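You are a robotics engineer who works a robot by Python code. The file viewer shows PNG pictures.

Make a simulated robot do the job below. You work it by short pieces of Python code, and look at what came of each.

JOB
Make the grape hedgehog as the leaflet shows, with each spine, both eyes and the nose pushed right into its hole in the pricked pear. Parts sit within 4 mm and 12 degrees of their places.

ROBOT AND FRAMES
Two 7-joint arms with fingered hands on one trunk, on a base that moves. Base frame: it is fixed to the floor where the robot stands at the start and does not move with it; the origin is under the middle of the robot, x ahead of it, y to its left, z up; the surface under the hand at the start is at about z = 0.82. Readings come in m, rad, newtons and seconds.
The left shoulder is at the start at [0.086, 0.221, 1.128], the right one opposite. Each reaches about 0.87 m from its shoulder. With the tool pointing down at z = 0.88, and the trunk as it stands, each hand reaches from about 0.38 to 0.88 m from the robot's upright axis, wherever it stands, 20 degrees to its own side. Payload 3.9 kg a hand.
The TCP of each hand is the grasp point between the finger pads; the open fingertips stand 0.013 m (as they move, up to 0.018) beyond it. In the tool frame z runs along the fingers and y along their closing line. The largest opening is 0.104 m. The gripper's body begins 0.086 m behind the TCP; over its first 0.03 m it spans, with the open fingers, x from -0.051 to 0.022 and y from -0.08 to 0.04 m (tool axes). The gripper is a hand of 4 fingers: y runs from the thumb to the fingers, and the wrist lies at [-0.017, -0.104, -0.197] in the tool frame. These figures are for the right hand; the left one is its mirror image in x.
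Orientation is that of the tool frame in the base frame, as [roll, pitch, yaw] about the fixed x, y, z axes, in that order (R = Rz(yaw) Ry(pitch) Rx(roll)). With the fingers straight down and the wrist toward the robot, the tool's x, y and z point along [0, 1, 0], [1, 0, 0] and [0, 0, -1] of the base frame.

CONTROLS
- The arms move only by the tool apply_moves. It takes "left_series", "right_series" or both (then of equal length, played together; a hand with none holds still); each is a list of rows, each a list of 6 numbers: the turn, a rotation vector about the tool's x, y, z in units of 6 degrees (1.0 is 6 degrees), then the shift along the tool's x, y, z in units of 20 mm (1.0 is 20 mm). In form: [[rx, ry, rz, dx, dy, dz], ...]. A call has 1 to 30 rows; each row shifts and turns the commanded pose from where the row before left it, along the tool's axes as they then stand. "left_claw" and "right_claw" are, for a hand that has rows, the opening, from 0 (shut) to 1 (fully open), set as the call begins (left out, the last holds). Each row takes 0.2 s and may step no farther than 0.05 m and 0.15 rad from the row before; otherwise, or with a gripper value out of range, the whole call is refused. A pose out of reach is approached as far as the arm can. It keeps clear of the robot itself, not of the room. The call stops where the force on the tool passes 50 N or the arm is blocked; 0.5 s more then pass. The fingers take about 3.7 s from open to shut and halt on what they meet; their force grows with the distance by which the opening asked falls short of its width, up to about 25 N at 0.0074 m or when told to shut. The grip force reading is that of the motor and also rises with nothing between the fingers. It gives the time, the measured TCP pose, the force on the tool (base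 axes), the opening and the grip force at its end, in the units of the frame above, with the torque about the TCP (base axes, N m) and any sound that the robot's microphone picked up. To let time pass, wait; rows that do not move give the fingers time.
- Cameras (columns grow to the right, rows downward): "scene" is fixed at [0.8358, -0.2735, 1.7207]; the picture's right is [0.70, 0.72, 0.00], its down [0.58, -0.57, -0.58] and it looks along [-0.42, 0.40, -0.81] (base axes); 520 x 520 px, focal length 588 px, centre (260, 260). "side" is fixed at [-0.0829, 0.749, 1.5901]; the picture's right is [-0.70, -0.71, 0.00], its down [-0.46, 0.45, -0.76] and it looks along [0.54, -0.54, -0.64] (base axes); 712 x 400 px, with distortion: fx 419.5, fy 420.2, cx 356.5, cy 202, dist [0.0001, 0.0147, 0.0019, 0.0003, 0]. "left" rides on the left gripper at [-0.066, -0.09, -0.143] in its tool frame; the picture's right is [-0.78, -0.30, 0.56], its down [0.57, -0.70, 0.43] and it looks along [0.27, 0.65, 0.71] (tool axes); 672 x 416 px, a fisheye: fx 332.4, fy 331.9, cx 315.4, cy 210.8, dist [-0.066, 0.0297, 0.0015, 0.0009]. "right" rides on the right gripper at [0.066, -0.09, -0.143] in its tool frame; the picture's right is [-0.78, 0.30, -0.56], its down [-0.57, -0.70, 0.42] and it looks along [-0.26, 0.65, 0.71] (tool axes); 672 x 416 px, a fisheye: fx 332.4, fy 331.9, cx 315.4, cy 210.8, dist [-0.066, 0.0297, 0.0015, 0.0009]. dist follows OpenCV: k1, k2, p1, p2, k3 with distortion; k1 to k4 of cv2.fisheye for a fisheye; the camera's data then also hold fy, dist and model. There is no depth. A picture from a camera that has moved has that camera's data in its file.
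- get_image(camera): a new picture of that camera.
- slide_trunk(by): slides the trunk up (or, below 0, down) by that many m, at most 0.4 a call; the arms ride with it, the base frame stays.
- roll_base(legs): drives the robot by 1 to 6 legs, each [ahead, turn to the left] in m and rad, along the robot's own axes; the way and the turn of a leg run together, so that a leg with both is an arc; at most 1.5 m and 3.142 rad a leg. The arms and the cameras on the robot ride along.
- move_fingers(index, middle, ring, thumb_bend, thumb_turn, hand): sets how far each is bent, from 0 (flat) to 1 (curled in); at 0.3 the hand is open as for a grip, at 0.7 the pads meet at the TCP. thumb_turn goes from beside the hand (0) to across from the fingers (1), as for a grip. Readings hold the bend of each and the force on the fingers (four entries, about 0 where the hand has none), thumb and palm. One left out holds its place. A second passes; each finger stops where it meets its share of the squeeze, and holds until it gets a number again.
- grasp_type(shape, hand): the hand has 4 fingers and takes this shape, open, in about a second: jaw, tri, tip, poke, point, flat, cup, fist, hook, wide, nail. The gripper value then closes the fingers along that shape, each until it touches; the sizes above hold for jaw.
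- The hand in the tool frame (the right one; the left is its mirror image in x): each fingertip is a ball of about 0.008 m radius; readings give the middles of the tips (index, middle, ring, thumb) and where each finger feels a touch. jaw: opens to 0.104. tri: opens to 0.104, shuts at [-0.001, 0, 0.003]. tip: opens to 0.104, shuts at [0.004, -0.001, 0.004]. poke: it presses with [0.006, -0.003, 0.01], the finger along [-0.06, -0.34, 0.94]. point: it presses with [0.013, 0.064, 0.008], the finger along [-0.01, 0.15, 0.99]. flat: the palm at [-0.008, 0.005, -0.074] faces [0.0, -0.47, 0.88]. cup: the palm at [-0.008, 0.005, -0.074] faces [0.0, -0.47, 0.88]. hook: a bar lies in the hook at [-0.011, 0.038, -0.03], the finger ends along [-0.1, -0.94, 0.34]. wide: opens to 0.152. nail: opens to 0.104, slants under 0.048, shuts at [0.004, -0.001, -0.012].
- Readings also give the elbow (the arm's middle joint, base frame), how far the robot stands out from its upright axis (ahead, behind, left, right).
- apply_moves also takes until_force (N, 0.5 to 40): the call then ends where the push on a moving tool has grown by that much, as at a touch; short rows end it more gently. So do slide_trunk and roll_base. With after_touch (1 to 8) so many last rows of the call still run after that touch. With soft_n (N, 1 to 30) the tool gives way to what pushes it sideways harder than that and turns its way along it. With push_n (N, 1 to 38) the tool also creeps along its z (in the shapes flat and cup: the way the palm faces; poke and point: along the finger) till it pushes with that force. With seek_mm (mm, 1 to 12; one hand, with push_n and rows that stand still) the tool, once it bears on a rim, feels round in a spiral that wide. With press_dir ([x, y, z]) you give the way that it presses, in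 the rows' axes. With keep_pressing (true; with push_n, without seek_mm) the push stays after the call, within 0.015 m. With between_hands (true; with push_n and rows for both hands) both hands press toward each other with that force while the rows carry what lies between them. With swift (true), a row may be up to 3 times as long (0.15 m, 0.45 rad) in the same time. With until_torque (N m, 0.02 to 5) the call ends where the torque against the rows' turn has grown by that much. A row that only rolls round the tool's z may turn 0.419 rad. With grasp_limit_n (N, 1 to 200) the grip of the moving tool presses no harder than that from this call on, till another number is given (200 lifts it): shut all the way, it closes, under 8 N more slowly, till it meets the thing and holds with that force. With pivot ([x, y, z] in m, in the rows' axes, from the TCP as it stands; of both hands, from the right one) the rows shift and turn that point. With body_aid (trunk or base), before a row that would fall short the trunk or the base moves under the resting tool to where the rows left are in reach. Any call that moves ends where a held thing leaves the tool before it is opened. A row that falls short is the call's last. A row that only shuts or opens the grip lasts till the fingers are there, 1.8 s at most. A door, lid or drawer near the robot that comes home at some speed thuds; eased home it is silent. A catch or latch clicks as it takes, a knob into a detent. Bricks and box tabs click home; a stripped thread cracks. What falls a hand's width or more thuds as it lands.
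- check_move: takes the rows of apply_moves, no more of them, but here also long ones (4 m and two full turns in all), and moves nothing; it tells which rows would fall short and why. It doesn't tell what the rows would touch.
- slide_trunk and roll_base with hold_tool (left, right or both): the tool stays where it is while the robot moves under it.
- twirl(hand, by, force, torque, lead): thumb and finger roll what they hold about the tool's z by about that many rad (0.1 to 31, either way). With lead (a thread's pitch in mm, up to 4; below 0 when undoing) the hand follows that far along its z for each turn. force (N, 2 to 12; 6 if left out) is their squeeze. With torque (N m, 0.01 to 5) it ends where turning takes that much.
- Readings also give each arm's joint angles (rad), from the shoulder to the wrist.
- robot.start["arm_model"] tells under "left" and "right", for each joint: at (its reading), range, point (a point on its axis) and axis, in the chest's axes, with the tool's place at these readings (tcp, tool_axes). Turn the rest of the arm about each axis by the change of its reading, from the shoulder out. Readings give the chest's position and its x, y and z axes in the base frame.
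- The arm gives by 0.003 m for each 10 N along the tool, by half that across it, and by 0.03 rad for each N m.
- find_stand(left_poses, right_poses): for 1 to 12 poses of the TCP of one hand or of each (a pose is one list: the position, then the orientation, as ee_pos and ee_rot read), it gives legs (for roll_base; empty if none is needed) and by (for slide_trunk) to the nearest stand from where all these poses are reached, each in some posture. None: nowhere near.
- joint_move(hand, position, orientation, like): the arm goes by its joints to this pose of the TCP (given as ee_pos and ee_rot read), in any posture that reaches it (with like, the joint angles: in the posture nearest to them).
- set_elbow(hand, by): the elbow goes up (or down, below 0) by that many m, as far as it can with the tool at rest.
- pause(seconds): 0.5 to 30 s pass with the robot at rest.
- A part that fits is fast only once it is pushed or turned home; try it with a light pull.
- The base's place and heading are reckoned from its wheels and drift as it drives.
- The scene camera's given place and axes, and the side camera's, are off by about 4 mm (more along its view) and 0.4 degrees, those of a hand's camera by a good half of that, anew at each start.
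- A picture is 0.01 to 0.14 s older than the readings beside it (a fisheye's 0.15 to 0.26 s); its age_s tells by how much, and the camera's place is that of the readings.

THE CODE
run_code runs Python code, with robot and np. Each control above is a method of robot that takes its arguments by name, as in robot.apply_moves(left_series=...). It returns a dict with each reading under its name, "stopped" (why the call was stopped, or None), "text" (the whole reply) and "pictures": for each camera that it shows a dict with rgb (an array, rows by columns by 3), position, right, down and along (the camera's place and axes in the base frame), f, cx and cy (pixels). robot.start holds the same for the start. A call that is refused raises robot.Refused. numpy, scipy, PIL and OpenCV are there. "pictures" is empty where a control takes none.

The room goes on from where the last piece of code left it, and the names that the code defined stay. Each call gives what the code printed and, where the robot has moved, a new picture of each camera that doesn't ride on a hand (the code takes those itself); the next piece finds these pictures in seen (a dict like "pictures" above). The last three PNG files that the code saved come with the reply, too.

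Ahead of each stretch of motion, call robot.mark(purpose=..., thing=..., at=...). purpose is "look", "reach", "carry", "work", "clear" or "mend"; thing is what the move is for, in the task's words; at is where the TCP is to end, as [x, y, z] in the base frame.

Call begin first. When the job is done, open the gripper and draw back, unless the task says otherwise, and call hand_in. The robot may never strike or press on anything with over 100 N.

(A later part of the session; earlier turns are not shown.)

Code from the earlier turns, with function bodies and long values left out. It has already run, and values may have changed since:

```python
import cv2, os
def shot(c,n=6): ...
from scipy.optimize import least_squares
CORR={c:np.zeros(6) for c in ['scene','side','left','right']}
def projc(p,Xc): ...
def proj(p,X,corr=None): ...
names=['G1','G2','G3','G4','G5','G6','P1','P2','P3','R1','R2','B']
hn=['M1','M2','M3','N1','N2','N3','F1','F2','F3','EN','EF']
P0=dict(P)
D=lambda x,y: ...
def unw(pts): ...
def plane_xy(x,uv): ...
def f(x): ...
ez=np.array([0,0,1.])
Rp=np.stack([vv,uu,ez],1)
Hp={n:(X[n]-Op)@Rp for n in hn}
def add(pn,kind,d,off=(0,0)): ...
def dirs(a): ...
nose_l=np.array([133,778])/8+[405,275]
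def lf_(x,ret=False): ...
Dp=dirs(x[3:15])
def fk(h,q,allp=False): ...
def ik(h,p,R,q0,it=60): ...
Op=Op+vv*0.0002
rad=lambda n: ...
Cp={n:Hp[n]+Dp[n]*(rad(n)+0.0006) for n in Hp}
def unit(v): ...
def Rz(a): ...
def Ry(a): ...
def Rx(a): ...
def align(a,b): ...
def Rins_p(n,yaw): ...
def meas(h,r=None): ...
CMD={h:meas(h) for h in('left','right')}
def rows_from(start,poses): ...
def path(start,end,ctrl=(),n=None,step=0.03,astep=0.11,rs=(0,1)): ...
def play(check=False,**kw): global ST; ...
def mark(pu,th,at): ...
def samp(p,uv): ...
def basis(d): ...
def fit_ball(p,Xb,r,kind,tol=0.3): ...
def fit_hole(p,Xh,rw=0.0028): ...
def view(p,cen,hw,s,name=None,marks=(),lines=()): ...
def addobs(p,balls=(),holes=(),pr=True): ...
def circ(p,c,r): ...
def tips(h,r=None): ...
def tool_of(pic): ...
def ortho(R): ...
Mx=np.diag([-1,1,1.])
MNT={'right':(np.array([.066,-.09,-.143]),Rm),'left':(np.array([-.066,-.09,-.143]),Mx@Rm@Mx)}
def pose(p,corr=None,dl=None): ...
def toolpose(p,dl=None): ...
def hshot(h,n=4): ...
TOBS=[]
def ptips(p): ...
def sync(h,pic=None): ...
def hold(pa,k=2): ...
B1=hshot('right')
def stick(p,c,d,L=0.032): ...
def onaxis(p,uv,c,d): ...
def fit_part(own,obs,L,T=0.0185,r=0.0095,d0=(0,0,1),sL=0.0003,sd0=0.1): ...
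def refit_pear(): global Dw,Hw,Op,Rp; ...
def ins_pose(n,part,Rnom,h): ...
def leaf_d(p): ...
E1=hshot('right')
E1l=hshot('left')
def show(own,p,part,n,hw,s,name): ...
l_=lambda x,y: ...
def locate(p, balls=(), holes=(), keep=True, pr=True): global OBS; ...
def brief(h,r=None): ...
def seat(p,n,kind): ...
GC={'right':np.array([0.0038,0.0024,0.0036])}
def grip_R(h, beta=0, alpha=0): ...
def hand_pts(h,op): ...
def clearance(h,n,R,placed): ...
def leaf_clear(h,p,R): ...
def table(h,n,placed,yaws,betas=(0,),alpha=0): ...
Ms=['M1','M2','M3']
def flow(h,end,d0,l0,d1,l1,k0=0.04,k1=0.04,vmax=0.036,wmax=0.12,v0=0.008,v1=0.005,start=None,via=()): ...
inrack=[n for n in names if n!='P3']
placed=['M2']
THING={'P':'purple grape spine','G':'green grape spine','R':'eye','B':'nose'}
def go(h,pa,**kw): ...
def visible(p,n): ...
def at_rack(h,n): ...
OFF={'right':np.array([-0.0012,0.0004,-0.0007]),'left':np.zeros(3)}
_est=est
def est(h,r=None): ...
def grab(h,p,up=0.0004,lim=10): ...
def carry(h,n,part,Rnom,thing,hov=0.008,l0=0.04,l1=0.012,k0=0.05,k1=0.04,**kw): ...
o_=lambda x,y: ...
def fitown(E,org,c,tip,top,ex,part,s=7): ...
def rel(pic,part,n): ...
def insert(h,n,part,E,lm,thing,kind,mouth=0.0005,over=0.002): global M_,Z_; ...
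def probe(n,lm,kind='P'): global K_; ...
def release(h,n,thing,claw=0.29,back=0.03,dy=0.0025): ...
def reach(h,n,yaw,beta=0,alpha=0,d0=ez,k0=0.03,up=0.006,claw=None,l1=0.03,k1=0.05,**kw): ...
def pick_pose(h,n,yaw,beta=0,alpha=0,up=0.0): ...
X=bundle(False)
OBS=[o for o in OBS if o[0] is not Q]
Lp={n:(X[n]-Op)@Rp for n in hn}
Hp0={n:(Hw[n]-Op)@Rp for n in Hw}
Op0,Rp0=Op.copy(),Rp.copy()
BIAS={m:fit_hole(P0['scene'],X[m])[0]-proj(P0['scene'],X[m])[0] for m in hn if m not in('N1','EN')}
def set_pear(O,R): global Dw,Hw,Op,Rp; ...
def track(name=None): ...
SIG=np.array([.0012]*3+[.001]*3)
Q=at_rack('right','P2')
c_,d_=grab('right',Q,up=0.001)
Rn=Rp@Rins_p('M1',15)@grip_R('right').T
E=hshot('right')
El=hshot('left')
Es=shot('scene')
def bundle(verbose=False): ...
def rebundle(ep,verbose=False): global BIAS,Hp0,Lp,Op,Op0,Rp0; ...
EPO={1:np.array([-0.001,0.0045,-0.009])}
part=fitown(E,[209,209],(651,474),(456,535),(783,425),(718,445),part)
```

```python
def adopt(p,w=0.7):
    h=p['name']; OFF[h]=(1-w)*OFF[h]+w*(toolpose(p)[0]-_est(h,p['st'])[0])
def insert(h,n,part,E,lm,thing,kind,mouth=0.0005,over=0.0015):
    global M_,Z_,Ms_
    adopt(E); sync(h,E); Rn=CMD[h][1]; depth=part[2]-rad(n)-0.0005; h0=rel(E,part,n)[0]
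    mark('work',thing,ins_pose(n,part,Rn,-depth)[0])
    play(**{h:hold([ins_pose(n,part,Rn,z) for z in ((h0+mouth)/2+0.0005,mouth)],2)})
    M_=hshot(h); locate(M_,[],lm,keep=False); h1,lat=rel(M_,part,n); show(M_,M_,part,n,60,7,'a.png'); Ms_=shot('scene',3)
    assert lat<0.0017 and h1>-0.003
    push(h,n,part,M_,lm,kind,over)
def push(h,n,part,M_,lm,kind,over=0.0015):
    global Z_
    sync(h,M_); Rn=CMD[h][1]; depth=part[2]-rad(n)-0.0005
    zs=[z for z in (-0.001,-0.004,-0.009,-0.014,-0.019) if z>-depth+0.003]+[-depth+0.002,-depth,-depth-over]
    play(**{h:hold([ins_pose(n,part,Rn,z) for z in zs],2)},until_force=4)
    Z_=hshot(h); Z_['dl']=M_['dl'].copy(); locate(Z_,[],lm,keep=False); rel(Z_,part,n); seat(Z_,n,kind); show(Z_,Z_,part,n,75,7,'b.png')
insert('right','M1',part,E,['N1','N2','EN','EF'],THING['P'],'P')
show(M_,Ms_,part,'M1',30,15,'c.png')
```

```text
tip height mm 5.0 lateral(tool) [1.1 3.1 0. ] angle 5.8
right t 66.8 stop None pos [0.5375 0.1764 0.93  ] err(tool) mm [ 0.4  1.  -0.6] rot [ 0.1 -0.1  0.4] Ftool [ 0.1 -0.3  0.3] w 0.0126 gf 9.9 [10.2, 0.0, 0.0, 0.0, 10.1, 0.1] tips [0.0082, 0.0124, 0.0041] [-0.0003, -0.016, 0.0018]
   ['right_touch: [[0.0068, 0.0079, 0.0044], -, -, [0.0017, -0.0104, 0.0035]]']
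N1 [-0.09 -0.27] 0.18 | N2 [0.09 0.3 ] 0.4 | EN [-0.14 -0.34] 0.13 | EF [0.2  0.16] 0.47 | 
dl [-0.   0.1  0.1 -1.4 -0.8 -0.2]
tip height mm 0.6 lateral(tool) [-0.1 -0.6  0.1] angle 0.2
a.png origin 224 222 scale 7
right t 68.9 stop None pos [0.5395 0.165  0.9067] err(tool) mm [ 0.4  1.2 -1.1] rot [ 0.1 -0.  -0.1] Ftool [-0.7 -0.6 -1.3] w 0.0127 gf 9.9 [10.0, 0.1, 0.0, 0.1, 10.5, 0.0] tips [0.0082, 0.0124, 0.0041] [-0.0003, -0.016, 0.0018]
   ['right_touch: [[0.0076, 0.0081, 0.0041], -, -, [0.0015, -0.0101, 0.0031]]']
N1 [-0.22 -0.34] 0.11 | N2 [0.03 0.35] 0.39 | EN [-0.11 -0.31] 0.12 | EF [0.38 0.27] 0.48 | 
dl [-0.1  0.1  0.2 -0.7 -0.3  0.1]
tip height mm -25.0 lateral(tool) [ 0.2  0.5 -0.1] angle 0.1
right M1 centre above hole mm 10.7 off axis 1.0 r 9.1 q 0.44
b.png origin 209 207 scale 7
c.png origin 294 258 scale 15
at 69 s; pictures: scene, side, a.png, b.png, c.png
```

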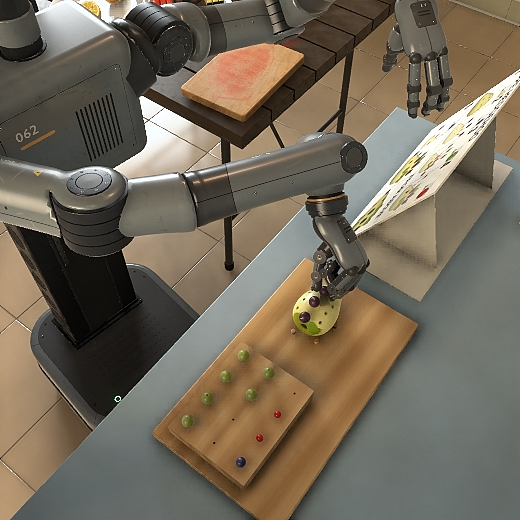

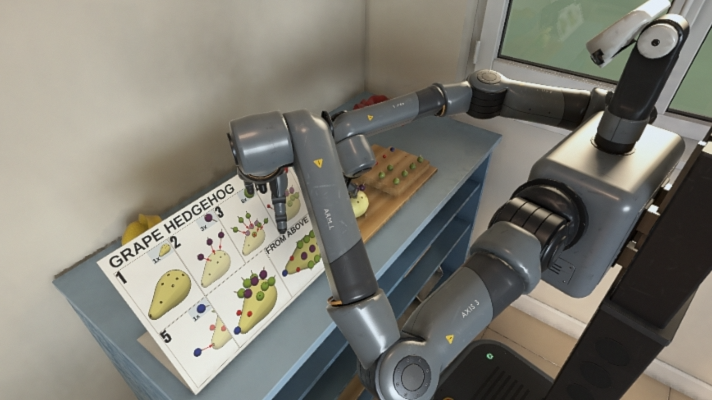

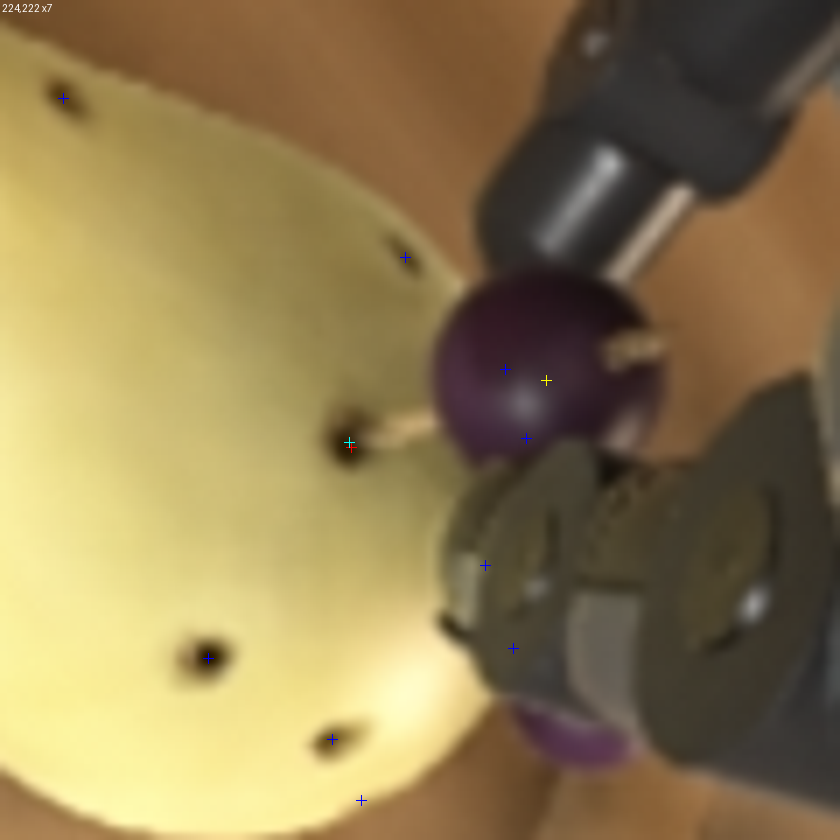

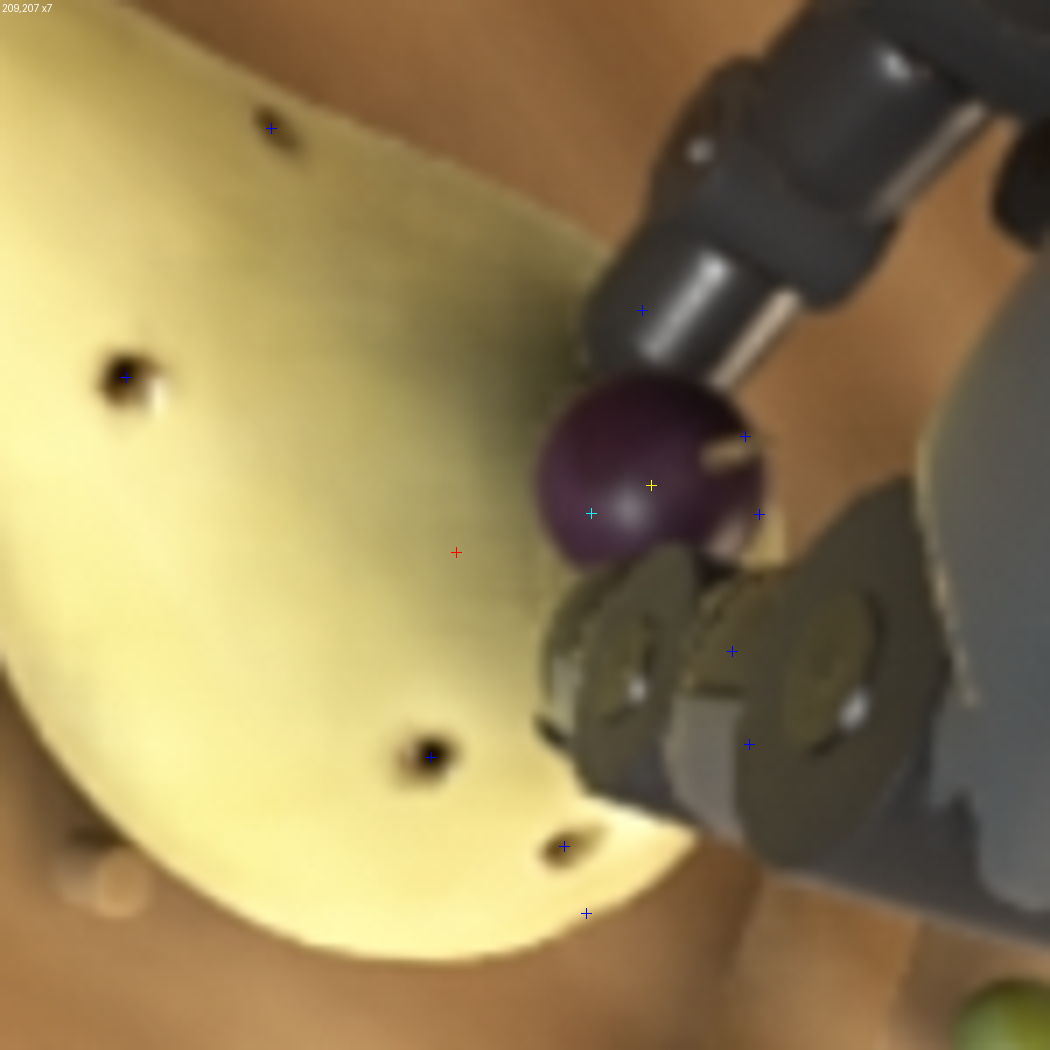

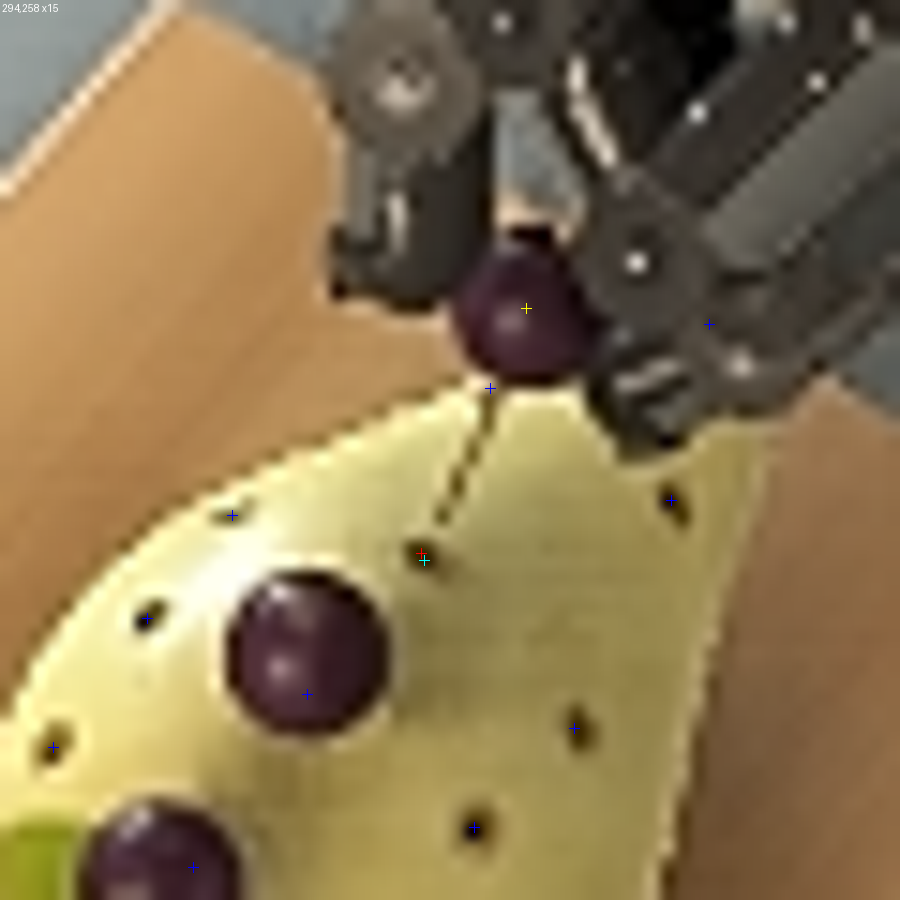

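```python
release('right','M1',THING['P'],dy=part[0][1]+0.0014)
def hand_pts(h,op):
    A=np.array([7.8,17.0+op,3.8]); B=np.array([-0.3,-12.5-op,2.8]); o=[]
    for s_ in (0,8,16,26,38): o+=[(*(A+s_*np.array([0.1,0.55,-0.83])),7 if s_<10 else 9),(*(B+s_*np.array([0,-0.3,-0.95])),8 if s_<10 else 10.5)]
    for xx in(-3.5,0,3.5): o+=[(*(B+[xx,-3.5,8.8]),1),(*(A+[xx*.85,1,7.5]),1)]
    o+=[(-11,-3,-42,8),(-11,12,-32,9),(-11,28,-32,10),(-33,10,-38,9),(-33,26,-36,10)]
    o=np.array(o)/1000
    if h=='left': o[:,0]*=-1
    return o
def clearance(h,n,R,placed_,dl=0,ops=(0,4)):
    best=0.02
    for op in ops:
        o=hand_pts(h,op); w=Cp[n]+Dp[n]*dl+(o[:,:3]-GC[h])@R.T
        for m in placed_:
            for c,r_ in [(Cp[m],rad(m))]+([(Cp[m]+Dp[m]*t,0.001) for t in(0.014,0.019)] if m[1] in '123' else []):
                best=min(best,(np.linalg.norm(w-c,axis=1)-o[:,3]-r_).min())
    return best
def minup(h,b,a,r=0.0095):
    o=hand_pts(h,3); z=(o[:,:3]-GC[h])@grip_R(h,b,a)[:,2]+o[:,3]; return z.max()-r
for h,n,pl_ in [('right','N1',['N2']),('right','N3',['N2']),('right','N2',['N1']),('right','N2',['N3']),('right','N2',['N1','N3']),('left','F1',['F2']),('left','F2',['F3']),('left','F2',['F1','F3'])]:
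    print(h,n,pl_)
    for b in (0,15,30):
        out=[]
        for a in(-10,0,10):
            dl=max(0.002,minup(h,b,a)+0.0005)
            c,y=max((clearance(h,n,Rins_p(n,y)@grip_R(h,b,a).T,Ms+pl_,dl),y) for y in range(-55,56,2))
            out.append(f'a{a} up{dl*1000:.1f} yaw{y} cl{c*1000:.1f}')
        print('   b',b,' | '.join(out))
L1=hshot('right'); view(L1,(270,290),100,5,'a.png')
```

```text
right t 71.7 stop None pos [0.5367 0.1779 0.9329] err(tool) mm [ 0.5  0.6 -0.3] rot [ 0.1 -0.1 -0. ] Ftool [-0.5  0.6  0.6] w 0.0289 gf 0.0 [0.1, 0.0, 0.0, 0.0, 0.1, 0.0] tips [0.0087, 0.022, 0.0051] [0.0001, -0.0239, 0.0035]
right N1 ['N2']
   b 0 a-10 up3.0 yaw-27 cl4.9 | a0 up2.0 yaw-27 cl5.5 | a10 up3.8 yaw-25 cl7.5
   b 15 a-10 up3.2 yaw-27 cl4.8 | a0 up2.0 yaw-25 cl5.6 | a10 up4.4 yaw-21 cl8.2
   b 30 a-10 up2.8 yaw-25 cl4.0 | a0 up2.0 yaw-23 cl5.2 | a10 up4.7 yaw-19 cl8.2
right N3 ['N2']
   b 0 a-10 up3.0 yaw25 cl4.1 | a0 up2.0 yaw25 cl5.0 | a10 up3.8 yaw25 cl7.2
   b 15 a-10 up3.2 yaw27 cl4.0 | a0 up2.0 yaw27 cl4.5 | a10 up4.4 yaw27 cl7.2
   b 30 a-10 up2.8 yaw29 cl3.4 | a0 up2.0 yaw29 cl4.2 | a10 up4.7 yaw25 cl7.7
right N2 ['N1']
   b 0 a-10 up3.0 yaw41 cl3.9 | a0 up2.0 yaw39 cl4.5 | a10 up3.8 yaw39 cl6.6
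   b 15 a-10 up3.2 yaw43 cl3.5 | a0 up2.0 yaw43 cl4.0 | a10 up4.4 yaw41 cl6.5
   b 30 a-10 up2.8 yaw45 cl3.0 | a0 up2.0 yaw43 cl3.9 | a10 up4.7 yaw39 cl6.8
right N2 ['N3']
   b 0 a-10 up3.0 yaw-41 cl4.5 | a0 up2.0 yaw-41 cl5.0 | a10 up3.8 yaw-39 cl6.8
   b 15 a-10 up3.2 yaw-41 cl4.6 | a0 up2.0 yaw-39 cl5.2 | a10 up4.4 yaw-37 cl7.7
   b 30 a-10 up2.8 yaw-39 cl3.9 | a0 up2.0 yaw-37 cl4.7 | a10 up4.7 yaw-33 cl7.6
right N2 ['N1', 'N3']
   b 0 a-10 up3.0 yaw-35 cl2.3 | a0 up2.0 yaw-29 cl1.9 | a10 up3.8 yaw-23 cl2.9
   b 15 a-10 up3.2 yaw-33 cl2.5 | a0 up2.0 yaw-27 cl2.0 | a10 up4.4 yaw-21 cl3.7
   b 30 a-10 up2.8 yaw-33 cl2.2 | a0 up2.0 yaw-27 cl2.1 | a10 up4.7 yaw-17 cl4.8
left F1 ['F2']
   b 0 a-10 up3.0 yaw29 cl6.7 | a0 up2.0 yaw29 cl5.1 | a10 up3.8 yaw29 cl4.7
   b 15 a-10 up3.2 yaw31 cl6.2 | a0 up2.0 yaw31 cl4.4 | a10 up4.4 yaw29 cl4.2
   b 30 a-10 up2.8 yaw31 cl5.8 | a0 up2.0 yaw31 cl3.8 | a10 up4.7 yaw-49 cl3.8
left F2 ['F3']
   b 0 a-10 up3.0 yaw41 cl6.1 | a0 up2.0 yaw43 cl4.5 | a10 up3.8 yaw43 cl4.2
   b 15 a-10 up3.2 yaw43 cl5.7 | a0 up2.0 yaw45 cl3.9 | a10 up4.4 yaw43 cl3.7
   b 30 a-10 up2.8 yaw43 cl5.1 | a0 up2.0 yaw45 cl3.3 | a10 up4.7 yaw45 cl3.2
left F2 ['F1', 'F3']
   b 0 a-10 up3.0 yaw25 cl1.9 | a0 up2.0 yaw31 cl1.3 | a10 up3.8 yaw37 cl2.1
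   b 15 a-10 up3.2 yaw-23 cl2.1 | a0 up2.0 yaw-27 cl1.3 | a10 up4.4 yaw-33 cl2.2
   b 30 a-10 up2.8 yaw-21 cl2.6 | a0 up2.0 yaw-29 cl1.2 | a10 up4.7 yaw-35 cl2.4
a.png origin 170 190 scale 5
at 72 s; pictures: scene, side, a.png
```

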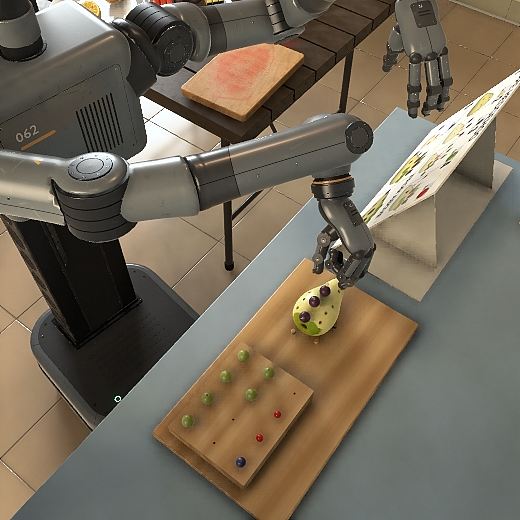

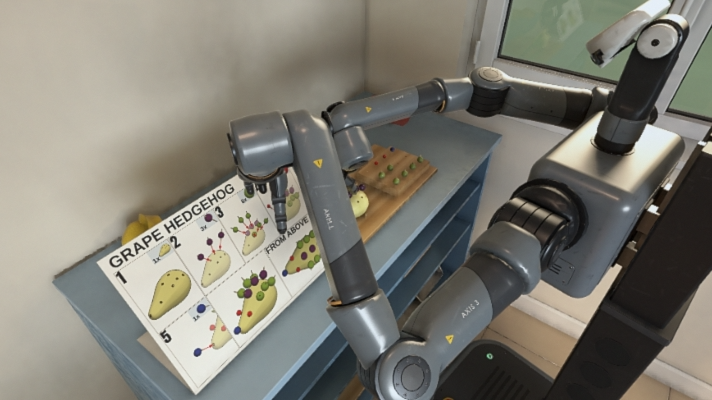

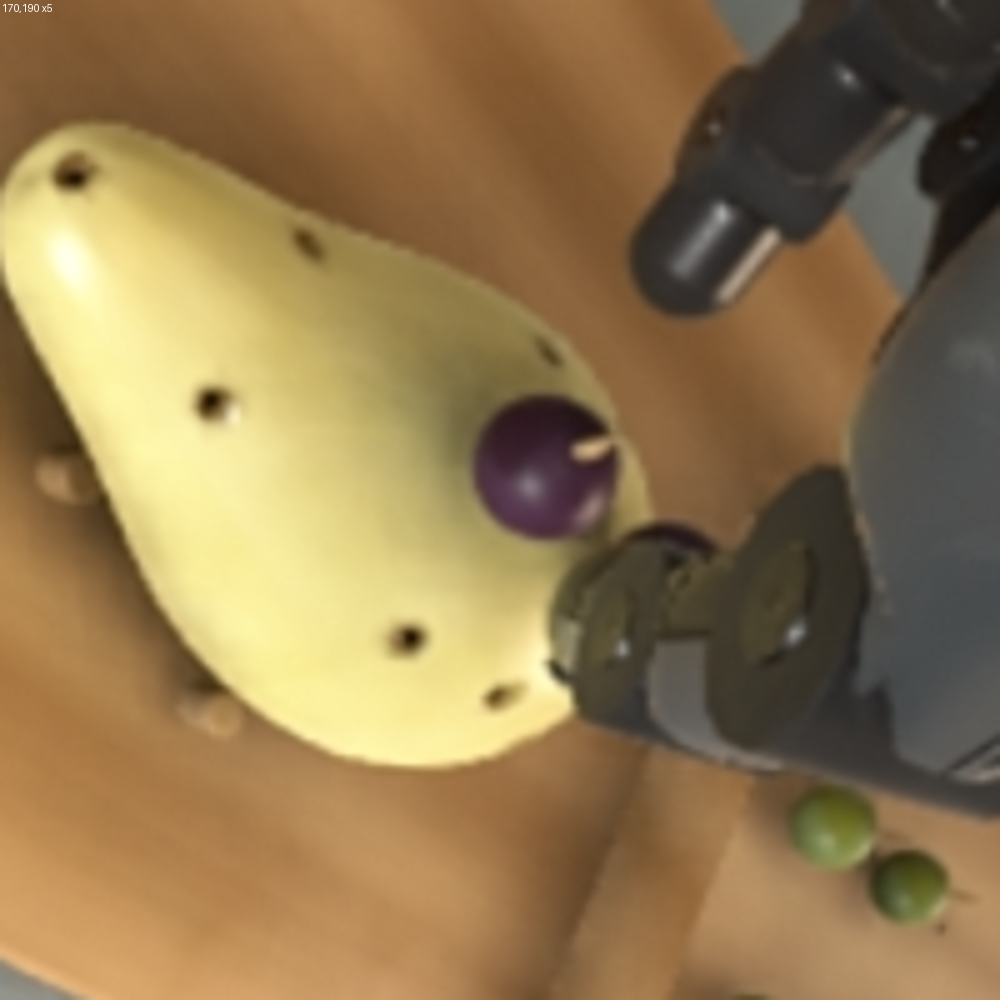

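```python
L1['ep']=2; EPO[2]=EPO[1].copy(); L1s=shot('scene'); L1s['ep']=2
X['NO']=Hw['NO'].copy(); Lp['NO']=Hp0['NO'].copy()
locate(L1,[],['N1','N2','EN','EF','NO']); addobs(L1,['G5','G6']); addobs(L1s,[],['N2','N3','F1','F2','F3','EF'])
OBS.append((P0['left'],'NO',nose_l,0.6))
uvn=fit_hole(E1l,Op0+Rp0@Lp['NO']); print(uvn,proj(E1l,Op0+Rp0@Lp['NO'])); OBS.append((E1l,'NO',uvn[0],0.5))
rebundle(2); print(Lp['NO'],Hp['NO']); seat(L1,'M1','P')
_cl=clearance
def clearance(h,n,R,pl_,dl=0.002,ops=(0,4)): return _cl(h,n,R,pl_,dl,ops)
for h,n,pl_,ys,bs in [('right','N3',[],[-55,-45,-35],(0,15)),('right','N2',['N3'],[-45,-41,-35],(0,)),('right','N1',['N2'],[-30,-25,-20,-15],(-10,0)),
  ('right','N1',[],[45,55],(0,)),('right','N2',['N1'],[35,40],(15,25)),('right','N3',['N2'],[20,26],(0,20)),
  ('left','N1',['N2'],[-30,-25],(15,30)),
  ('left','F3',[],[-50,-35,-25,-10],(0,15)),('left','F2',['F3'],[-30,35,43],(-10,0)),('left','F1',['F2'],[-49,15,30],(15,30)),
  ('left','F1',[],[-55,-45,0,15,30],(15,30)),('left','F2',['F1'],[-45,-40,-35],(0,15)),('left','F3',['F2'],[-35,-27,-20],(0,15))]:
    print('after',pl_); table(h,n,Ms+pl_,ys,bs)
```

```text
N1 [ 0.02 -0.31] 0.17 | N2 [0.3  0.16] 0.44 | EN [-0.43 -0.34] 0.17 | EF [ 0.2  -0.17] 0.54 | NO [-0.09  0.92] 0.18 | 
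dl [ 0.2 -0.  -0.2 -0.2 -0.   0. ]
G5 [-0.3   1.07] 8.64 0.58 | G6 [-0.06  1.17] 8.24 0.47 | 
N2 [0.07 0.06] 0.13 | N3 [-0.05  0.12] 0.37 | F1 [0.2  0.11] 0.36 | F2 [0.13 0.22] 0.11 | F3 [ 0.03 -0.18] 0.06 | EF [-0.12  0.18] 0.21 | 
(array([462.6066, 143.2275]), np.float64(0.5188272465127688)) [[462.5149 143.4349]]
rms 0.57 {'scene': array([ 0.6,  0.6, -1.3, -0.1, -0.9, -5. ]), 'side': array([ 2.8, -1.5,  0.1, -1. , -0.2,  0.4]), 'left': array([-0.3,  0.8, -0.2,  0. ,  1. ,  0.9]), 'right': array([ 0.6, -1.6, -0.9,  0.5, -0.2, -1.1])} sd [1.9 1.9 1.7 0.9 0.9 1.1 1.8 1.7 1.5 0.4 0.4 0.8] {1: array([-0.0009,  0.0044, -0.0104]), 2: array([-0.0007,  0.0043, -0.0097])}
shift {'G1': array([-0.,  0.,  0.]), 'B': array([-0.,  0.,  0.]), 'M1': array([-0. ,  0.1,  0. ])}
pear [0.5411 0.1347 0.8328 8.7495] max res mm 0.5895228201413527
[-0.0009  0.0863  0.0347] [0.     0.0861 0.0336]
right M1 centre above hole mm 11.3 off axis 0.7 r 9.1 q 0.9
after []
right N3 b 0 -55:6.6/0.42j5  -45:3.6/0.33j5  -35:0.8/0.24j5
right N3 b 15 -55:6.8/0.60j6  -45:4.1/0.57j4  -35:1.8/0.53j5
after ['N3']
right N2 b 0 -45:4.1/0.41j6  -41:5.0/0.42j6  -35:3.9/0.43j6
after ['N2']
right N1 b -10 -30:4.8/0.17j2  -25:4.6/0.20j2  -20:3.0/0.22j2  -15:1.6/0.25j2
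right N1 b 0 -30:4.8/0.09j2  -25:5.4/0.11j2  -20:4.1/0.13j2  -15:2.6/0.15j2
after []
right N1 b 0 45:3.9/0.46j5  55:6.7/0.44j5
after ['N1']
right N2 b 15 35:2.1/0.28j5  40:3.5/0.22j5
right N2 b 25 35:1.8/0.32j2  40:3.1/0.33j2
after ['N2']
right N3 b 0 20:3.7/0.00j5!  26:4.8/0.00j5!
right N3 b 20 20:2.5/0.24j5  26:4.0/0.20j5
after ['N2']
left N1 b 15 -30:3.5/0.11j4  -25:2.3/0.12j4
left N1 b 30 -30:3.2/0.23j4  -25:2.1/0.23j4
after []
left F3 b 0 -50:7.9/0.17j6  -35:7.1/0.16j6  -25:4.4/0.14j6  -10:-0.4/0.09j6
left F3 b 15 -50:8.0/0.24j6  -35:7.5/0.19j6  -25:5.1/0.14j6  -10:1.1/0.06j6
after ['F3']
left F2 b -10 -30:-0.1/0.40j6  35:2.8/0.16j6  43:4.6/0.13j6
left F2 b 0 -30:0.7/0.39j6  35:2.8/0.09j6  43:4.5/0.04j6
after ['F2']
left F1 b 15 -49:0.5/0.64j6L-24  15:-0.5/0.26j6  30:4.5/0.16j6
left F1 b 30 -49:0.6/0.59j4L16  15:-1.2/0.20j6  30:3.6/0.08j6
after []
left F1 b 15 -55:6.5/0.65j6L-34  -45:3.8/0.63j6L-18  0:-3.1/0.37j6  15:-0.5/0.26j6  30:4.5/0.16j6
left F1 b 30 -55:6.3/0.59j4L6  -45:3.5/0.60j4L22  0:-2.4/0.31j6  15:-1.2/0.20j6  30:3.6/0.08j6
after ['F1']
left F2 b 0 -45:2.1/0.42j6  -40:3.4/0.41j6  -35:2.5/0.40j6
left F2 b 15 -45:2.4/0.44j6  -40:3.6/0.42j6  -35:3.3/0.40j6
after ['F2']
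left F3 b 0 -35:1.6/0.16j6  -27:3.4/0.15j6  -20:2.7/0.13j6
left F3 b 15 -35:1.8/0.19j6  -27:3.7/0.15j6  -20:3.8/0.11j6
at 72 s; pictures: none, as the robot has not moved
```

```python
def body_pts(h,op=0):
    o=np.r_[hand_pts(h,op),np.array([[.066,-.09,-.143,.03],[-.017,-.104,-.197,.055],[-.017,-.06,-.14,.045],[-.03,0,-.075,.025],[0,0,-.075,.025],[-.028,-.025,-.105,.028],[-.04,.015,-.04,.013],[-.04,.03,-.045,.013],[0,-.03,-.055,.02]])*[1 if h=='right' else -1,1,1,1]]
    return o
def room(h,pose_,skip=(),op=0):
    p,R=pose_; o=body_pts(h,op); w=p+o[:,:3]@R.T; out={'board':(w[:,2]-o[:,3]).min()-0.834}
    q_=(w-X['G1'])@Rp0; dd=np.stack([np.maximum(np.abs(q_[:,0]-.05)-.073,0),np.maximum(np.abs(q_[:,1]+.0675)-.091,0),np.maximum(q_[:,2]+.0098,0)],1)
    out['rack']=(np.linalg.norm(dd,axis=1)-o[:,3]).min(); b=1
    for m in inrack:
        if m not in skip:
            for c,r_ in [(X[m],rad(m))]+([(X[m]+ez*.019,.001)] if m[0] in 'GP' else []): b=min(b,(np.linalg.norm(w-c,axis=1)-o[:,3]-r_).min())
    out['parts']=b; b=1
    for m in placed:
        c=Hw[m]+Dw[m]*(rad(m)+.0005)
        for c,r_ in [(c,rad(m))]+([(c+Dw[m]*.019,.001)] if m[1] in '123' else []): b=min(b,(np.linalg.norm(w-c,axis=1)-o[:,3]-r_).min())
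    out['spines']=b; out['leaf']=leaf_clear(h,p,R)
    return out
def rooms(h,pa,skip=(),op=0):
    rs=[room(h,p,skip,op) for p in pa]; return {k:round(min(r[k] for r in rs)*1000,1).item() if min(r[k] for r in rs)<1 else 999 for k in rs[0]}
def nominal(h,b=0,a=0,L=0.0345,up=0.002):
    d=grip_R(h,b,a)[:,2]; return (GC[h]+d*up,d,L)
sync('right'); seq=[]
for g_,n,yaw,b in [('G4','N3',-55,0),('G3','N2',-41,0),('G2','N1',-27,-5)]:
    pt=nominal('right',b); Rn=Rp@Rins_p(n,yaw)@grip_R('right',b).T
    s_=[pick_pose('right',g_,-25,b,up=.04),pick_pose('right',g_,-25,b,up=.002),ins_pose(n,pt,Rn,0.02),ins_pose(n,pt,Rn,-0.025)]
    print(n,rooms('right',s_[:2],[g_],7),rooms('right',s_[2:],[g_])); seq+=s_
print(play(right=seq,check=True))
```

```text
N3 {'board': 28.5, 'rack': 2.8, 'parts': 22.1, 'spines': 149.2, 'leaf': 304.6} {'board': 22.4, 'rack': 25.6, 'parts': 43.5, 'spines': 6.3, 'leaf': 203.5}
N2 {'board': 28.5, 'rack': 2.8, 'parts': 12.3, 'spines': 122.7, 'leaf': 262.2} {'board': 46.9, 'rack': 67.6, 'parts': 75.5, 'spines': 5.2, 'leaf': 131.8}
N1 {'board': 28.5, 'rack': 2.7, 'parts': 9.2, 'spines': 117.7, 'leaf': 234.9} {'board': 39.4, 'rack': 108.7, 'parts': 118.1, 'spines': 5.8, 'leaf': 91.0}
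right hand would fall short: row 11, 12 (row 11: the arm would meet the robot's body; short by 0.024 m and 0.087 rad; the last pose is in reach with the trunk moved by -0.05 m; with body_aid the robot looks for a place from which the rows are in reach)
right fingertips at the last pose, as now bent (base frame): [[0.522, 0.153, 0.908], [0.463, 0.155, 0.923], [0.447, 0.142, 0.921], [0.49, 0.166, 0.877]]
at 72 s; pictures: scene, side
```

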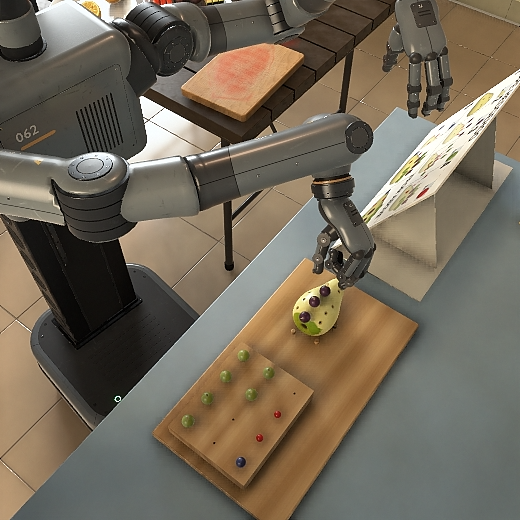

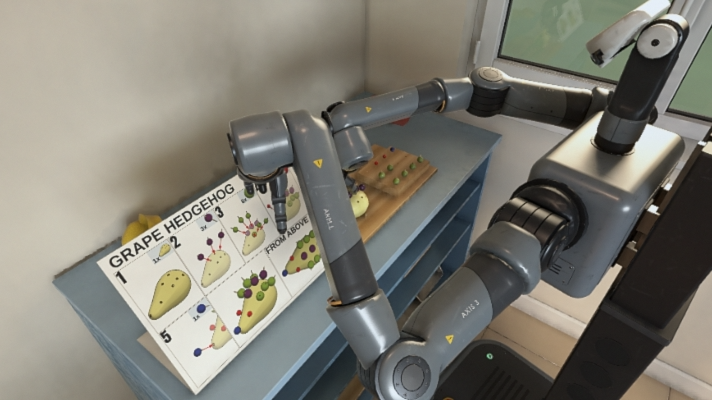

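```python
def trial(h,plan,pyaw=-25):
    seq=[]
    for g_,n,yaw,b in plan:
        L=0.0345 if g_[0]=='G' else 0.021
        pt=nominal(h,b,L=L); Rn=Rp@Rins_p(n,yaw)@grip_R(h,b).T
        seq+=[pick_pose(h,g_,pyaw,b,up=.05),pick_pose(h,g_,pyaw,b,up=.002),ins_pose(n,pt,Rn,0.02),ins_pose(n,pt,Rn,-L+rad(n))]
    print(plan,play(**{h:seq},check=True).split('\n')[0])
for last in [(-27,-15),(-24,-20),(38,0)]: trial('right',[('G4','N3',-55,0),('G3','N2',-41,0),('G2','N1',*last)])
trial('right',[('G4','N1',55,0),('G3','N2',41,18),('G2','N3',27,18)],20)
table('right','N1',Ms+['N2','N3'],[-30,-27,-24,36,40],(-20,-15,0))
print(rooms('right',[pick_pose('right','G2',-25,-20,up=.002)],['G2','G3','G4'],7))
```

```text
[('G4', 'N3', -55, 0), ('G3', 'N2', -41, 0), ('G2', 'N1', -27, -15)] every row is in reach
[('G4', 'N3', -55, 0), ('G3', 'N2', -41, 0), ('G2', 'N1', -24, -20)] every row is in reach
[('G4', 'N3', -55, 0), ('G3', 'N2', -41, 0), ('G2', 'N1', 38, 0)] every row is in reach
[('G4', 'N1', 55, 0), ('G3', 'N2', 41, 18), ('G2', 'N3', 27, 18)] every row is in reach
right N1 b -20 -30:4.8/0.23j2  -27:4.3/0.25j2  -24:3.3/0.27j2  36:1.6/0.37j5  40:1.1/0.39j5
right N1 b -15 -30:4.8/0.20j2  -27:4.7/0.22j2  -24:3.8/0.24j2  36:1.6/0.40j5  40:1.2/0.40j5
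right N1 b 0 -30:4.8/0.09j2  -27:5.5/0.11j2  -24:5.1/0.12j2  36:1.7/0.46j2  40:1.4/0.48j5
{'board': 27.6, 'rack': 1.8, 'parts': 16.1, 'spines': 136.3, 'leaf': 278.6}
at 72 s; pictures: scene, side
```

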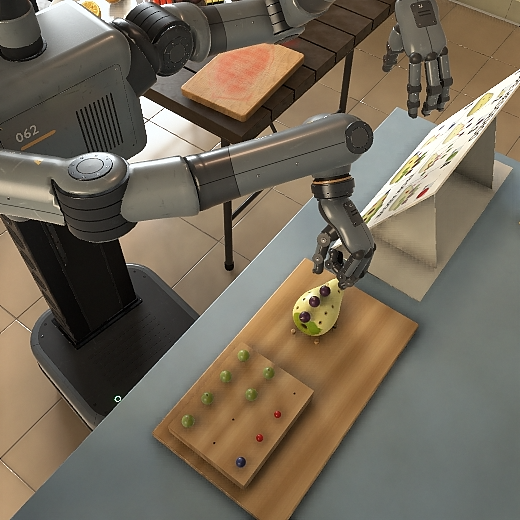

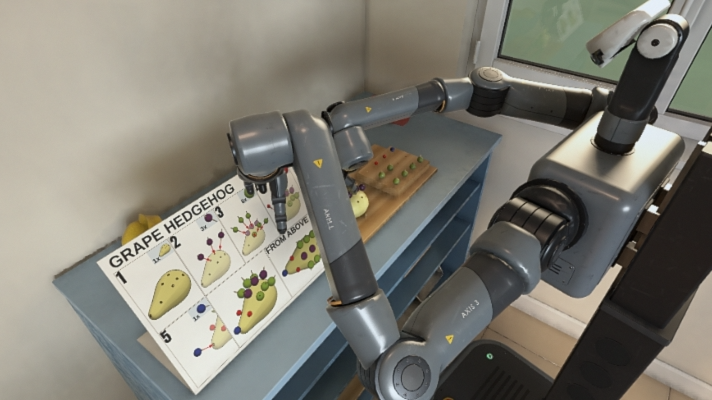

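```python
for g_,n,yaw,b in [('G1','N1',55,0),('G2','N2',41,18),('G3','N3',27,18)]:
    pt=nominal('right',b); Rn=Rp@Rins_p(n,yaw)@grip_R('right',b).T
    s_=[pick_pose('right',g_,35,b,up=.04),pick_pose('right',g_,35,b,up=.002),ins_pose(n,pt,Rn,0.02),ins_pose(n,pt,Rn,-0.025)]
    print(n,rooms('right',s_[:2],[g_],7),rooms('right',s_[2:]),s_[3][0]+s_[3][1]@MNT['right'][0])
trial('right',[('G4','N1',55,10),('G3','N2',41,18),('G2','N3',27,18)],35)
trial('right',[('G4','N1',60,0),('G3','N2',47,10),('G2','N3',33,10)],35)
```

```text
N1 {'board': 28.6, 'rack': 2.8, 'parts': 12.9, 'spines': 61.4, 'leaf': 263.5} {'board': 49.3, 'rack': 116.1, 'parts': 128.1, 'spines': 7.5, 'leaf': 85.8} [0.3273 0.157  0.932 ]
N2 {'board': 27.2, 'rack': 1.5, 'parts': 16.2, 'spines': 98.6, 'leaf': 293.6} {'board': 43.4, 'rack': 96.4, 'parts': 106.3, 'spines': 4.9, 'leaf': 128.9} [0.3284 0.1456 0.9074]
N3 {'board': 27.2, 'rack': 1.4, 'parts': 17.6, 'spines': 143.4, 'leaf': 334.3} {'board': 26.4, 'rack': 47.5, 'parts': 46.7, 'spines': 5.6, 'leaf': 182.1} [0.3324 0.1119 0.9168]
[('G4', 'N1', 55, 10), ('G3', 'N2', 41, 18), ('G2', 'N3', 27, 18)] every row is in reach
[('G4', 'N1', 60, 0), ('G3', 'N2', 47, 10), ('G2', 'N3', 33, 10)] right hand would fall short: row 11, 12 (row 11: joint 5 at its end (1 is at the shoulder); short by 0.07 m and 0.524 rad; another posture of the arm reaches the last pose; with body_aid the robot looks for a place from which the rows are in reach)
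at 72 s; pictures: scene, side
```

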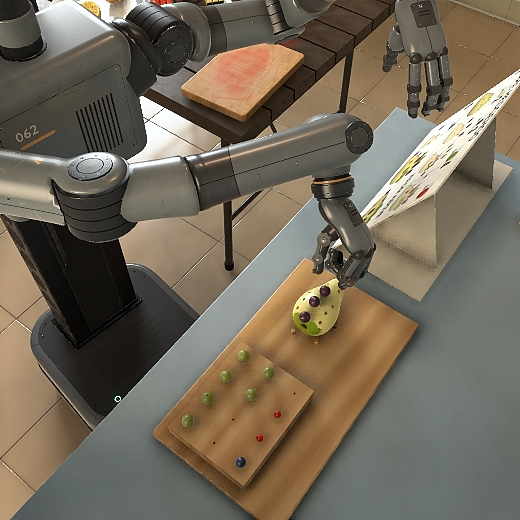

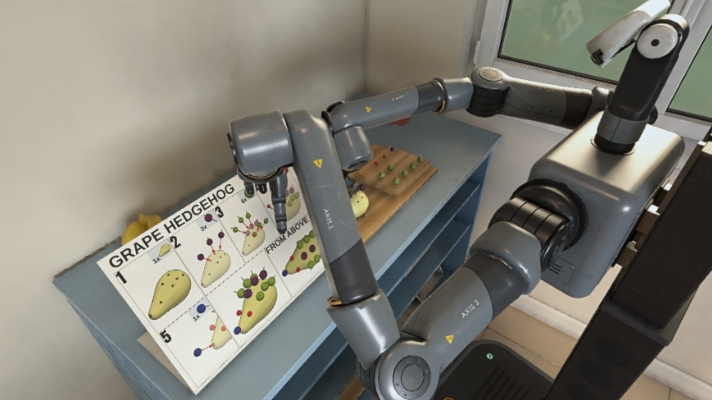

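```python
GC['right']=np.array([0.0039,0.0010,0.0035]); GC['left']=Mx@GC['right']
_hp=hand_pts
def hand_pts(h,op):
    o=_hp(h,op); o[:16,1]-=0.0012; return o
def reach(h,n,yaw,beta=0,alpha=0,d0=ez,k0=0.03,up=0.007,claw=None,l1=0.03,k1=0.05,dry=False,**kw):
    sync(h); end=pick_pose(h,n,yaw,beta,alpha,up); end=(end[0]+end[1]@[0,0.002,0],end[1])
    pa=flow(h,end,d0,0,ez,l1,k0=k0,k1=k1,v0=0.012,**kw); rm=rooms(h,pa,[n],7); print(len(pa),[round((p+R@GC[h])[2],3).item() for p,R in pa],rm)
    if dry: return pa
    assert min(rm.values())>3
    mark('reach',THING[n[0]],pick_pose(h,n,yaw,beta,alpha)[0])
    go(h,hold(pa,2),**({} if claw is None else {h+'_claw':claw}))
    p=at_rack(h,n); adopt(p,.5); return p
def carry(h,n,part,Rnom,thing,hov=0.006,l0=0.04,l1=0.012,k0=0.05,k1=0.04,dry=False,**kw):
    end=ins_pose(n,part,Rnom,hov); pa=flow(h,end,ez,l0,Dw[n],l1,k0=k0,k1=k1,v0=0.005,**kw)
    c,d,L=part; tp=[p+R@(c+d*L) for p,R in pa]; rm=rooms(h,pa[1:])
    # the point against the pear (a ball for its body) and the placed spines
    pe=[round((np.linalg.norm(t-(Op+Rp@[0,.004,.027]))-.037)*1000) for t in tp]
    sp=min([np.linalg.norm(t-Hw[m]-Dw[m]*a)-r_ for t in tp for m in placed for a,r_ in((.01,.0095),(.029,.001))]); 
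    print(len(pa),'tip z',[round(t[2],3).item() for t in tp],'pear',pe[-8:],'tip-spines',round(sp*1000,1),rm)
    if dry: return pa
    assert min(rm.values())>3 and sp>0.006
    mark('carry',thing,end[0]); go(h,hold(pa))
Q=reach('right','G4',35,8,d0=Dw['M1'],k0=0.035,k1=0.07)
S_=track('b.png')
```

```text
16 [0.938, 0.944, 0.949, 0.952, 0.954, 0.955, 0.954, 0.952, 0.948, 0.942, 0.933, 0.921, 0.906, 0.893, 0.883, 0.877] {'board': 32.8, 'rack': 7.0, 'parts': 23.5, 'spines': 18.8, 'leaf': 61.4}
right t 75.3 stop None pos [ 0.5417 -0.1355  0.881 ] err(tool) mm [-0.6  1.5 -0.3] rot [ 0.   0.2 -0.2] Ftool [-0.  -0.3 -0.1] w 0.0289 gf 0.0 [0.0, 0.0, 0.1, 0.1, 0.0, 0.0] tips [0.0087, 0.022, 0.0051] [0.0001, -0.0239, 0.0035]
G1 [0.03 0.05] 9.49 0.79 | G2 [ 0.01 -0.03] 9.48 0.93 | G3 [-0.04  0.02] 9.44 0.92 | G4 [ 0.07 -0.12] 9.46 0.92 | G5 [0.07 0.23] 9.36 0.71 | G6 [-0.11  0.05] 9.32 0.88 | R1 [-0.03 -0.06] 5.07 0.99 | R2 [ 0.16 -0.13] 5.0 1.0 | 
dl [ 0.4  0.2 -0.1 -1.9  0.2  0.4]
part in tool - GC (mm) [ 0.6 -2.2  7.7]
a.png origin 213 182 scale 5
pear moved [-0.9  4.5 -0.3] ['N2', 'N3', 'F1', 'F2', 'F3', 'EF'] 0.32
b.png origin 272 245 scale 9
at 75 s; pictures: scene, side, a.png, b.png
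```

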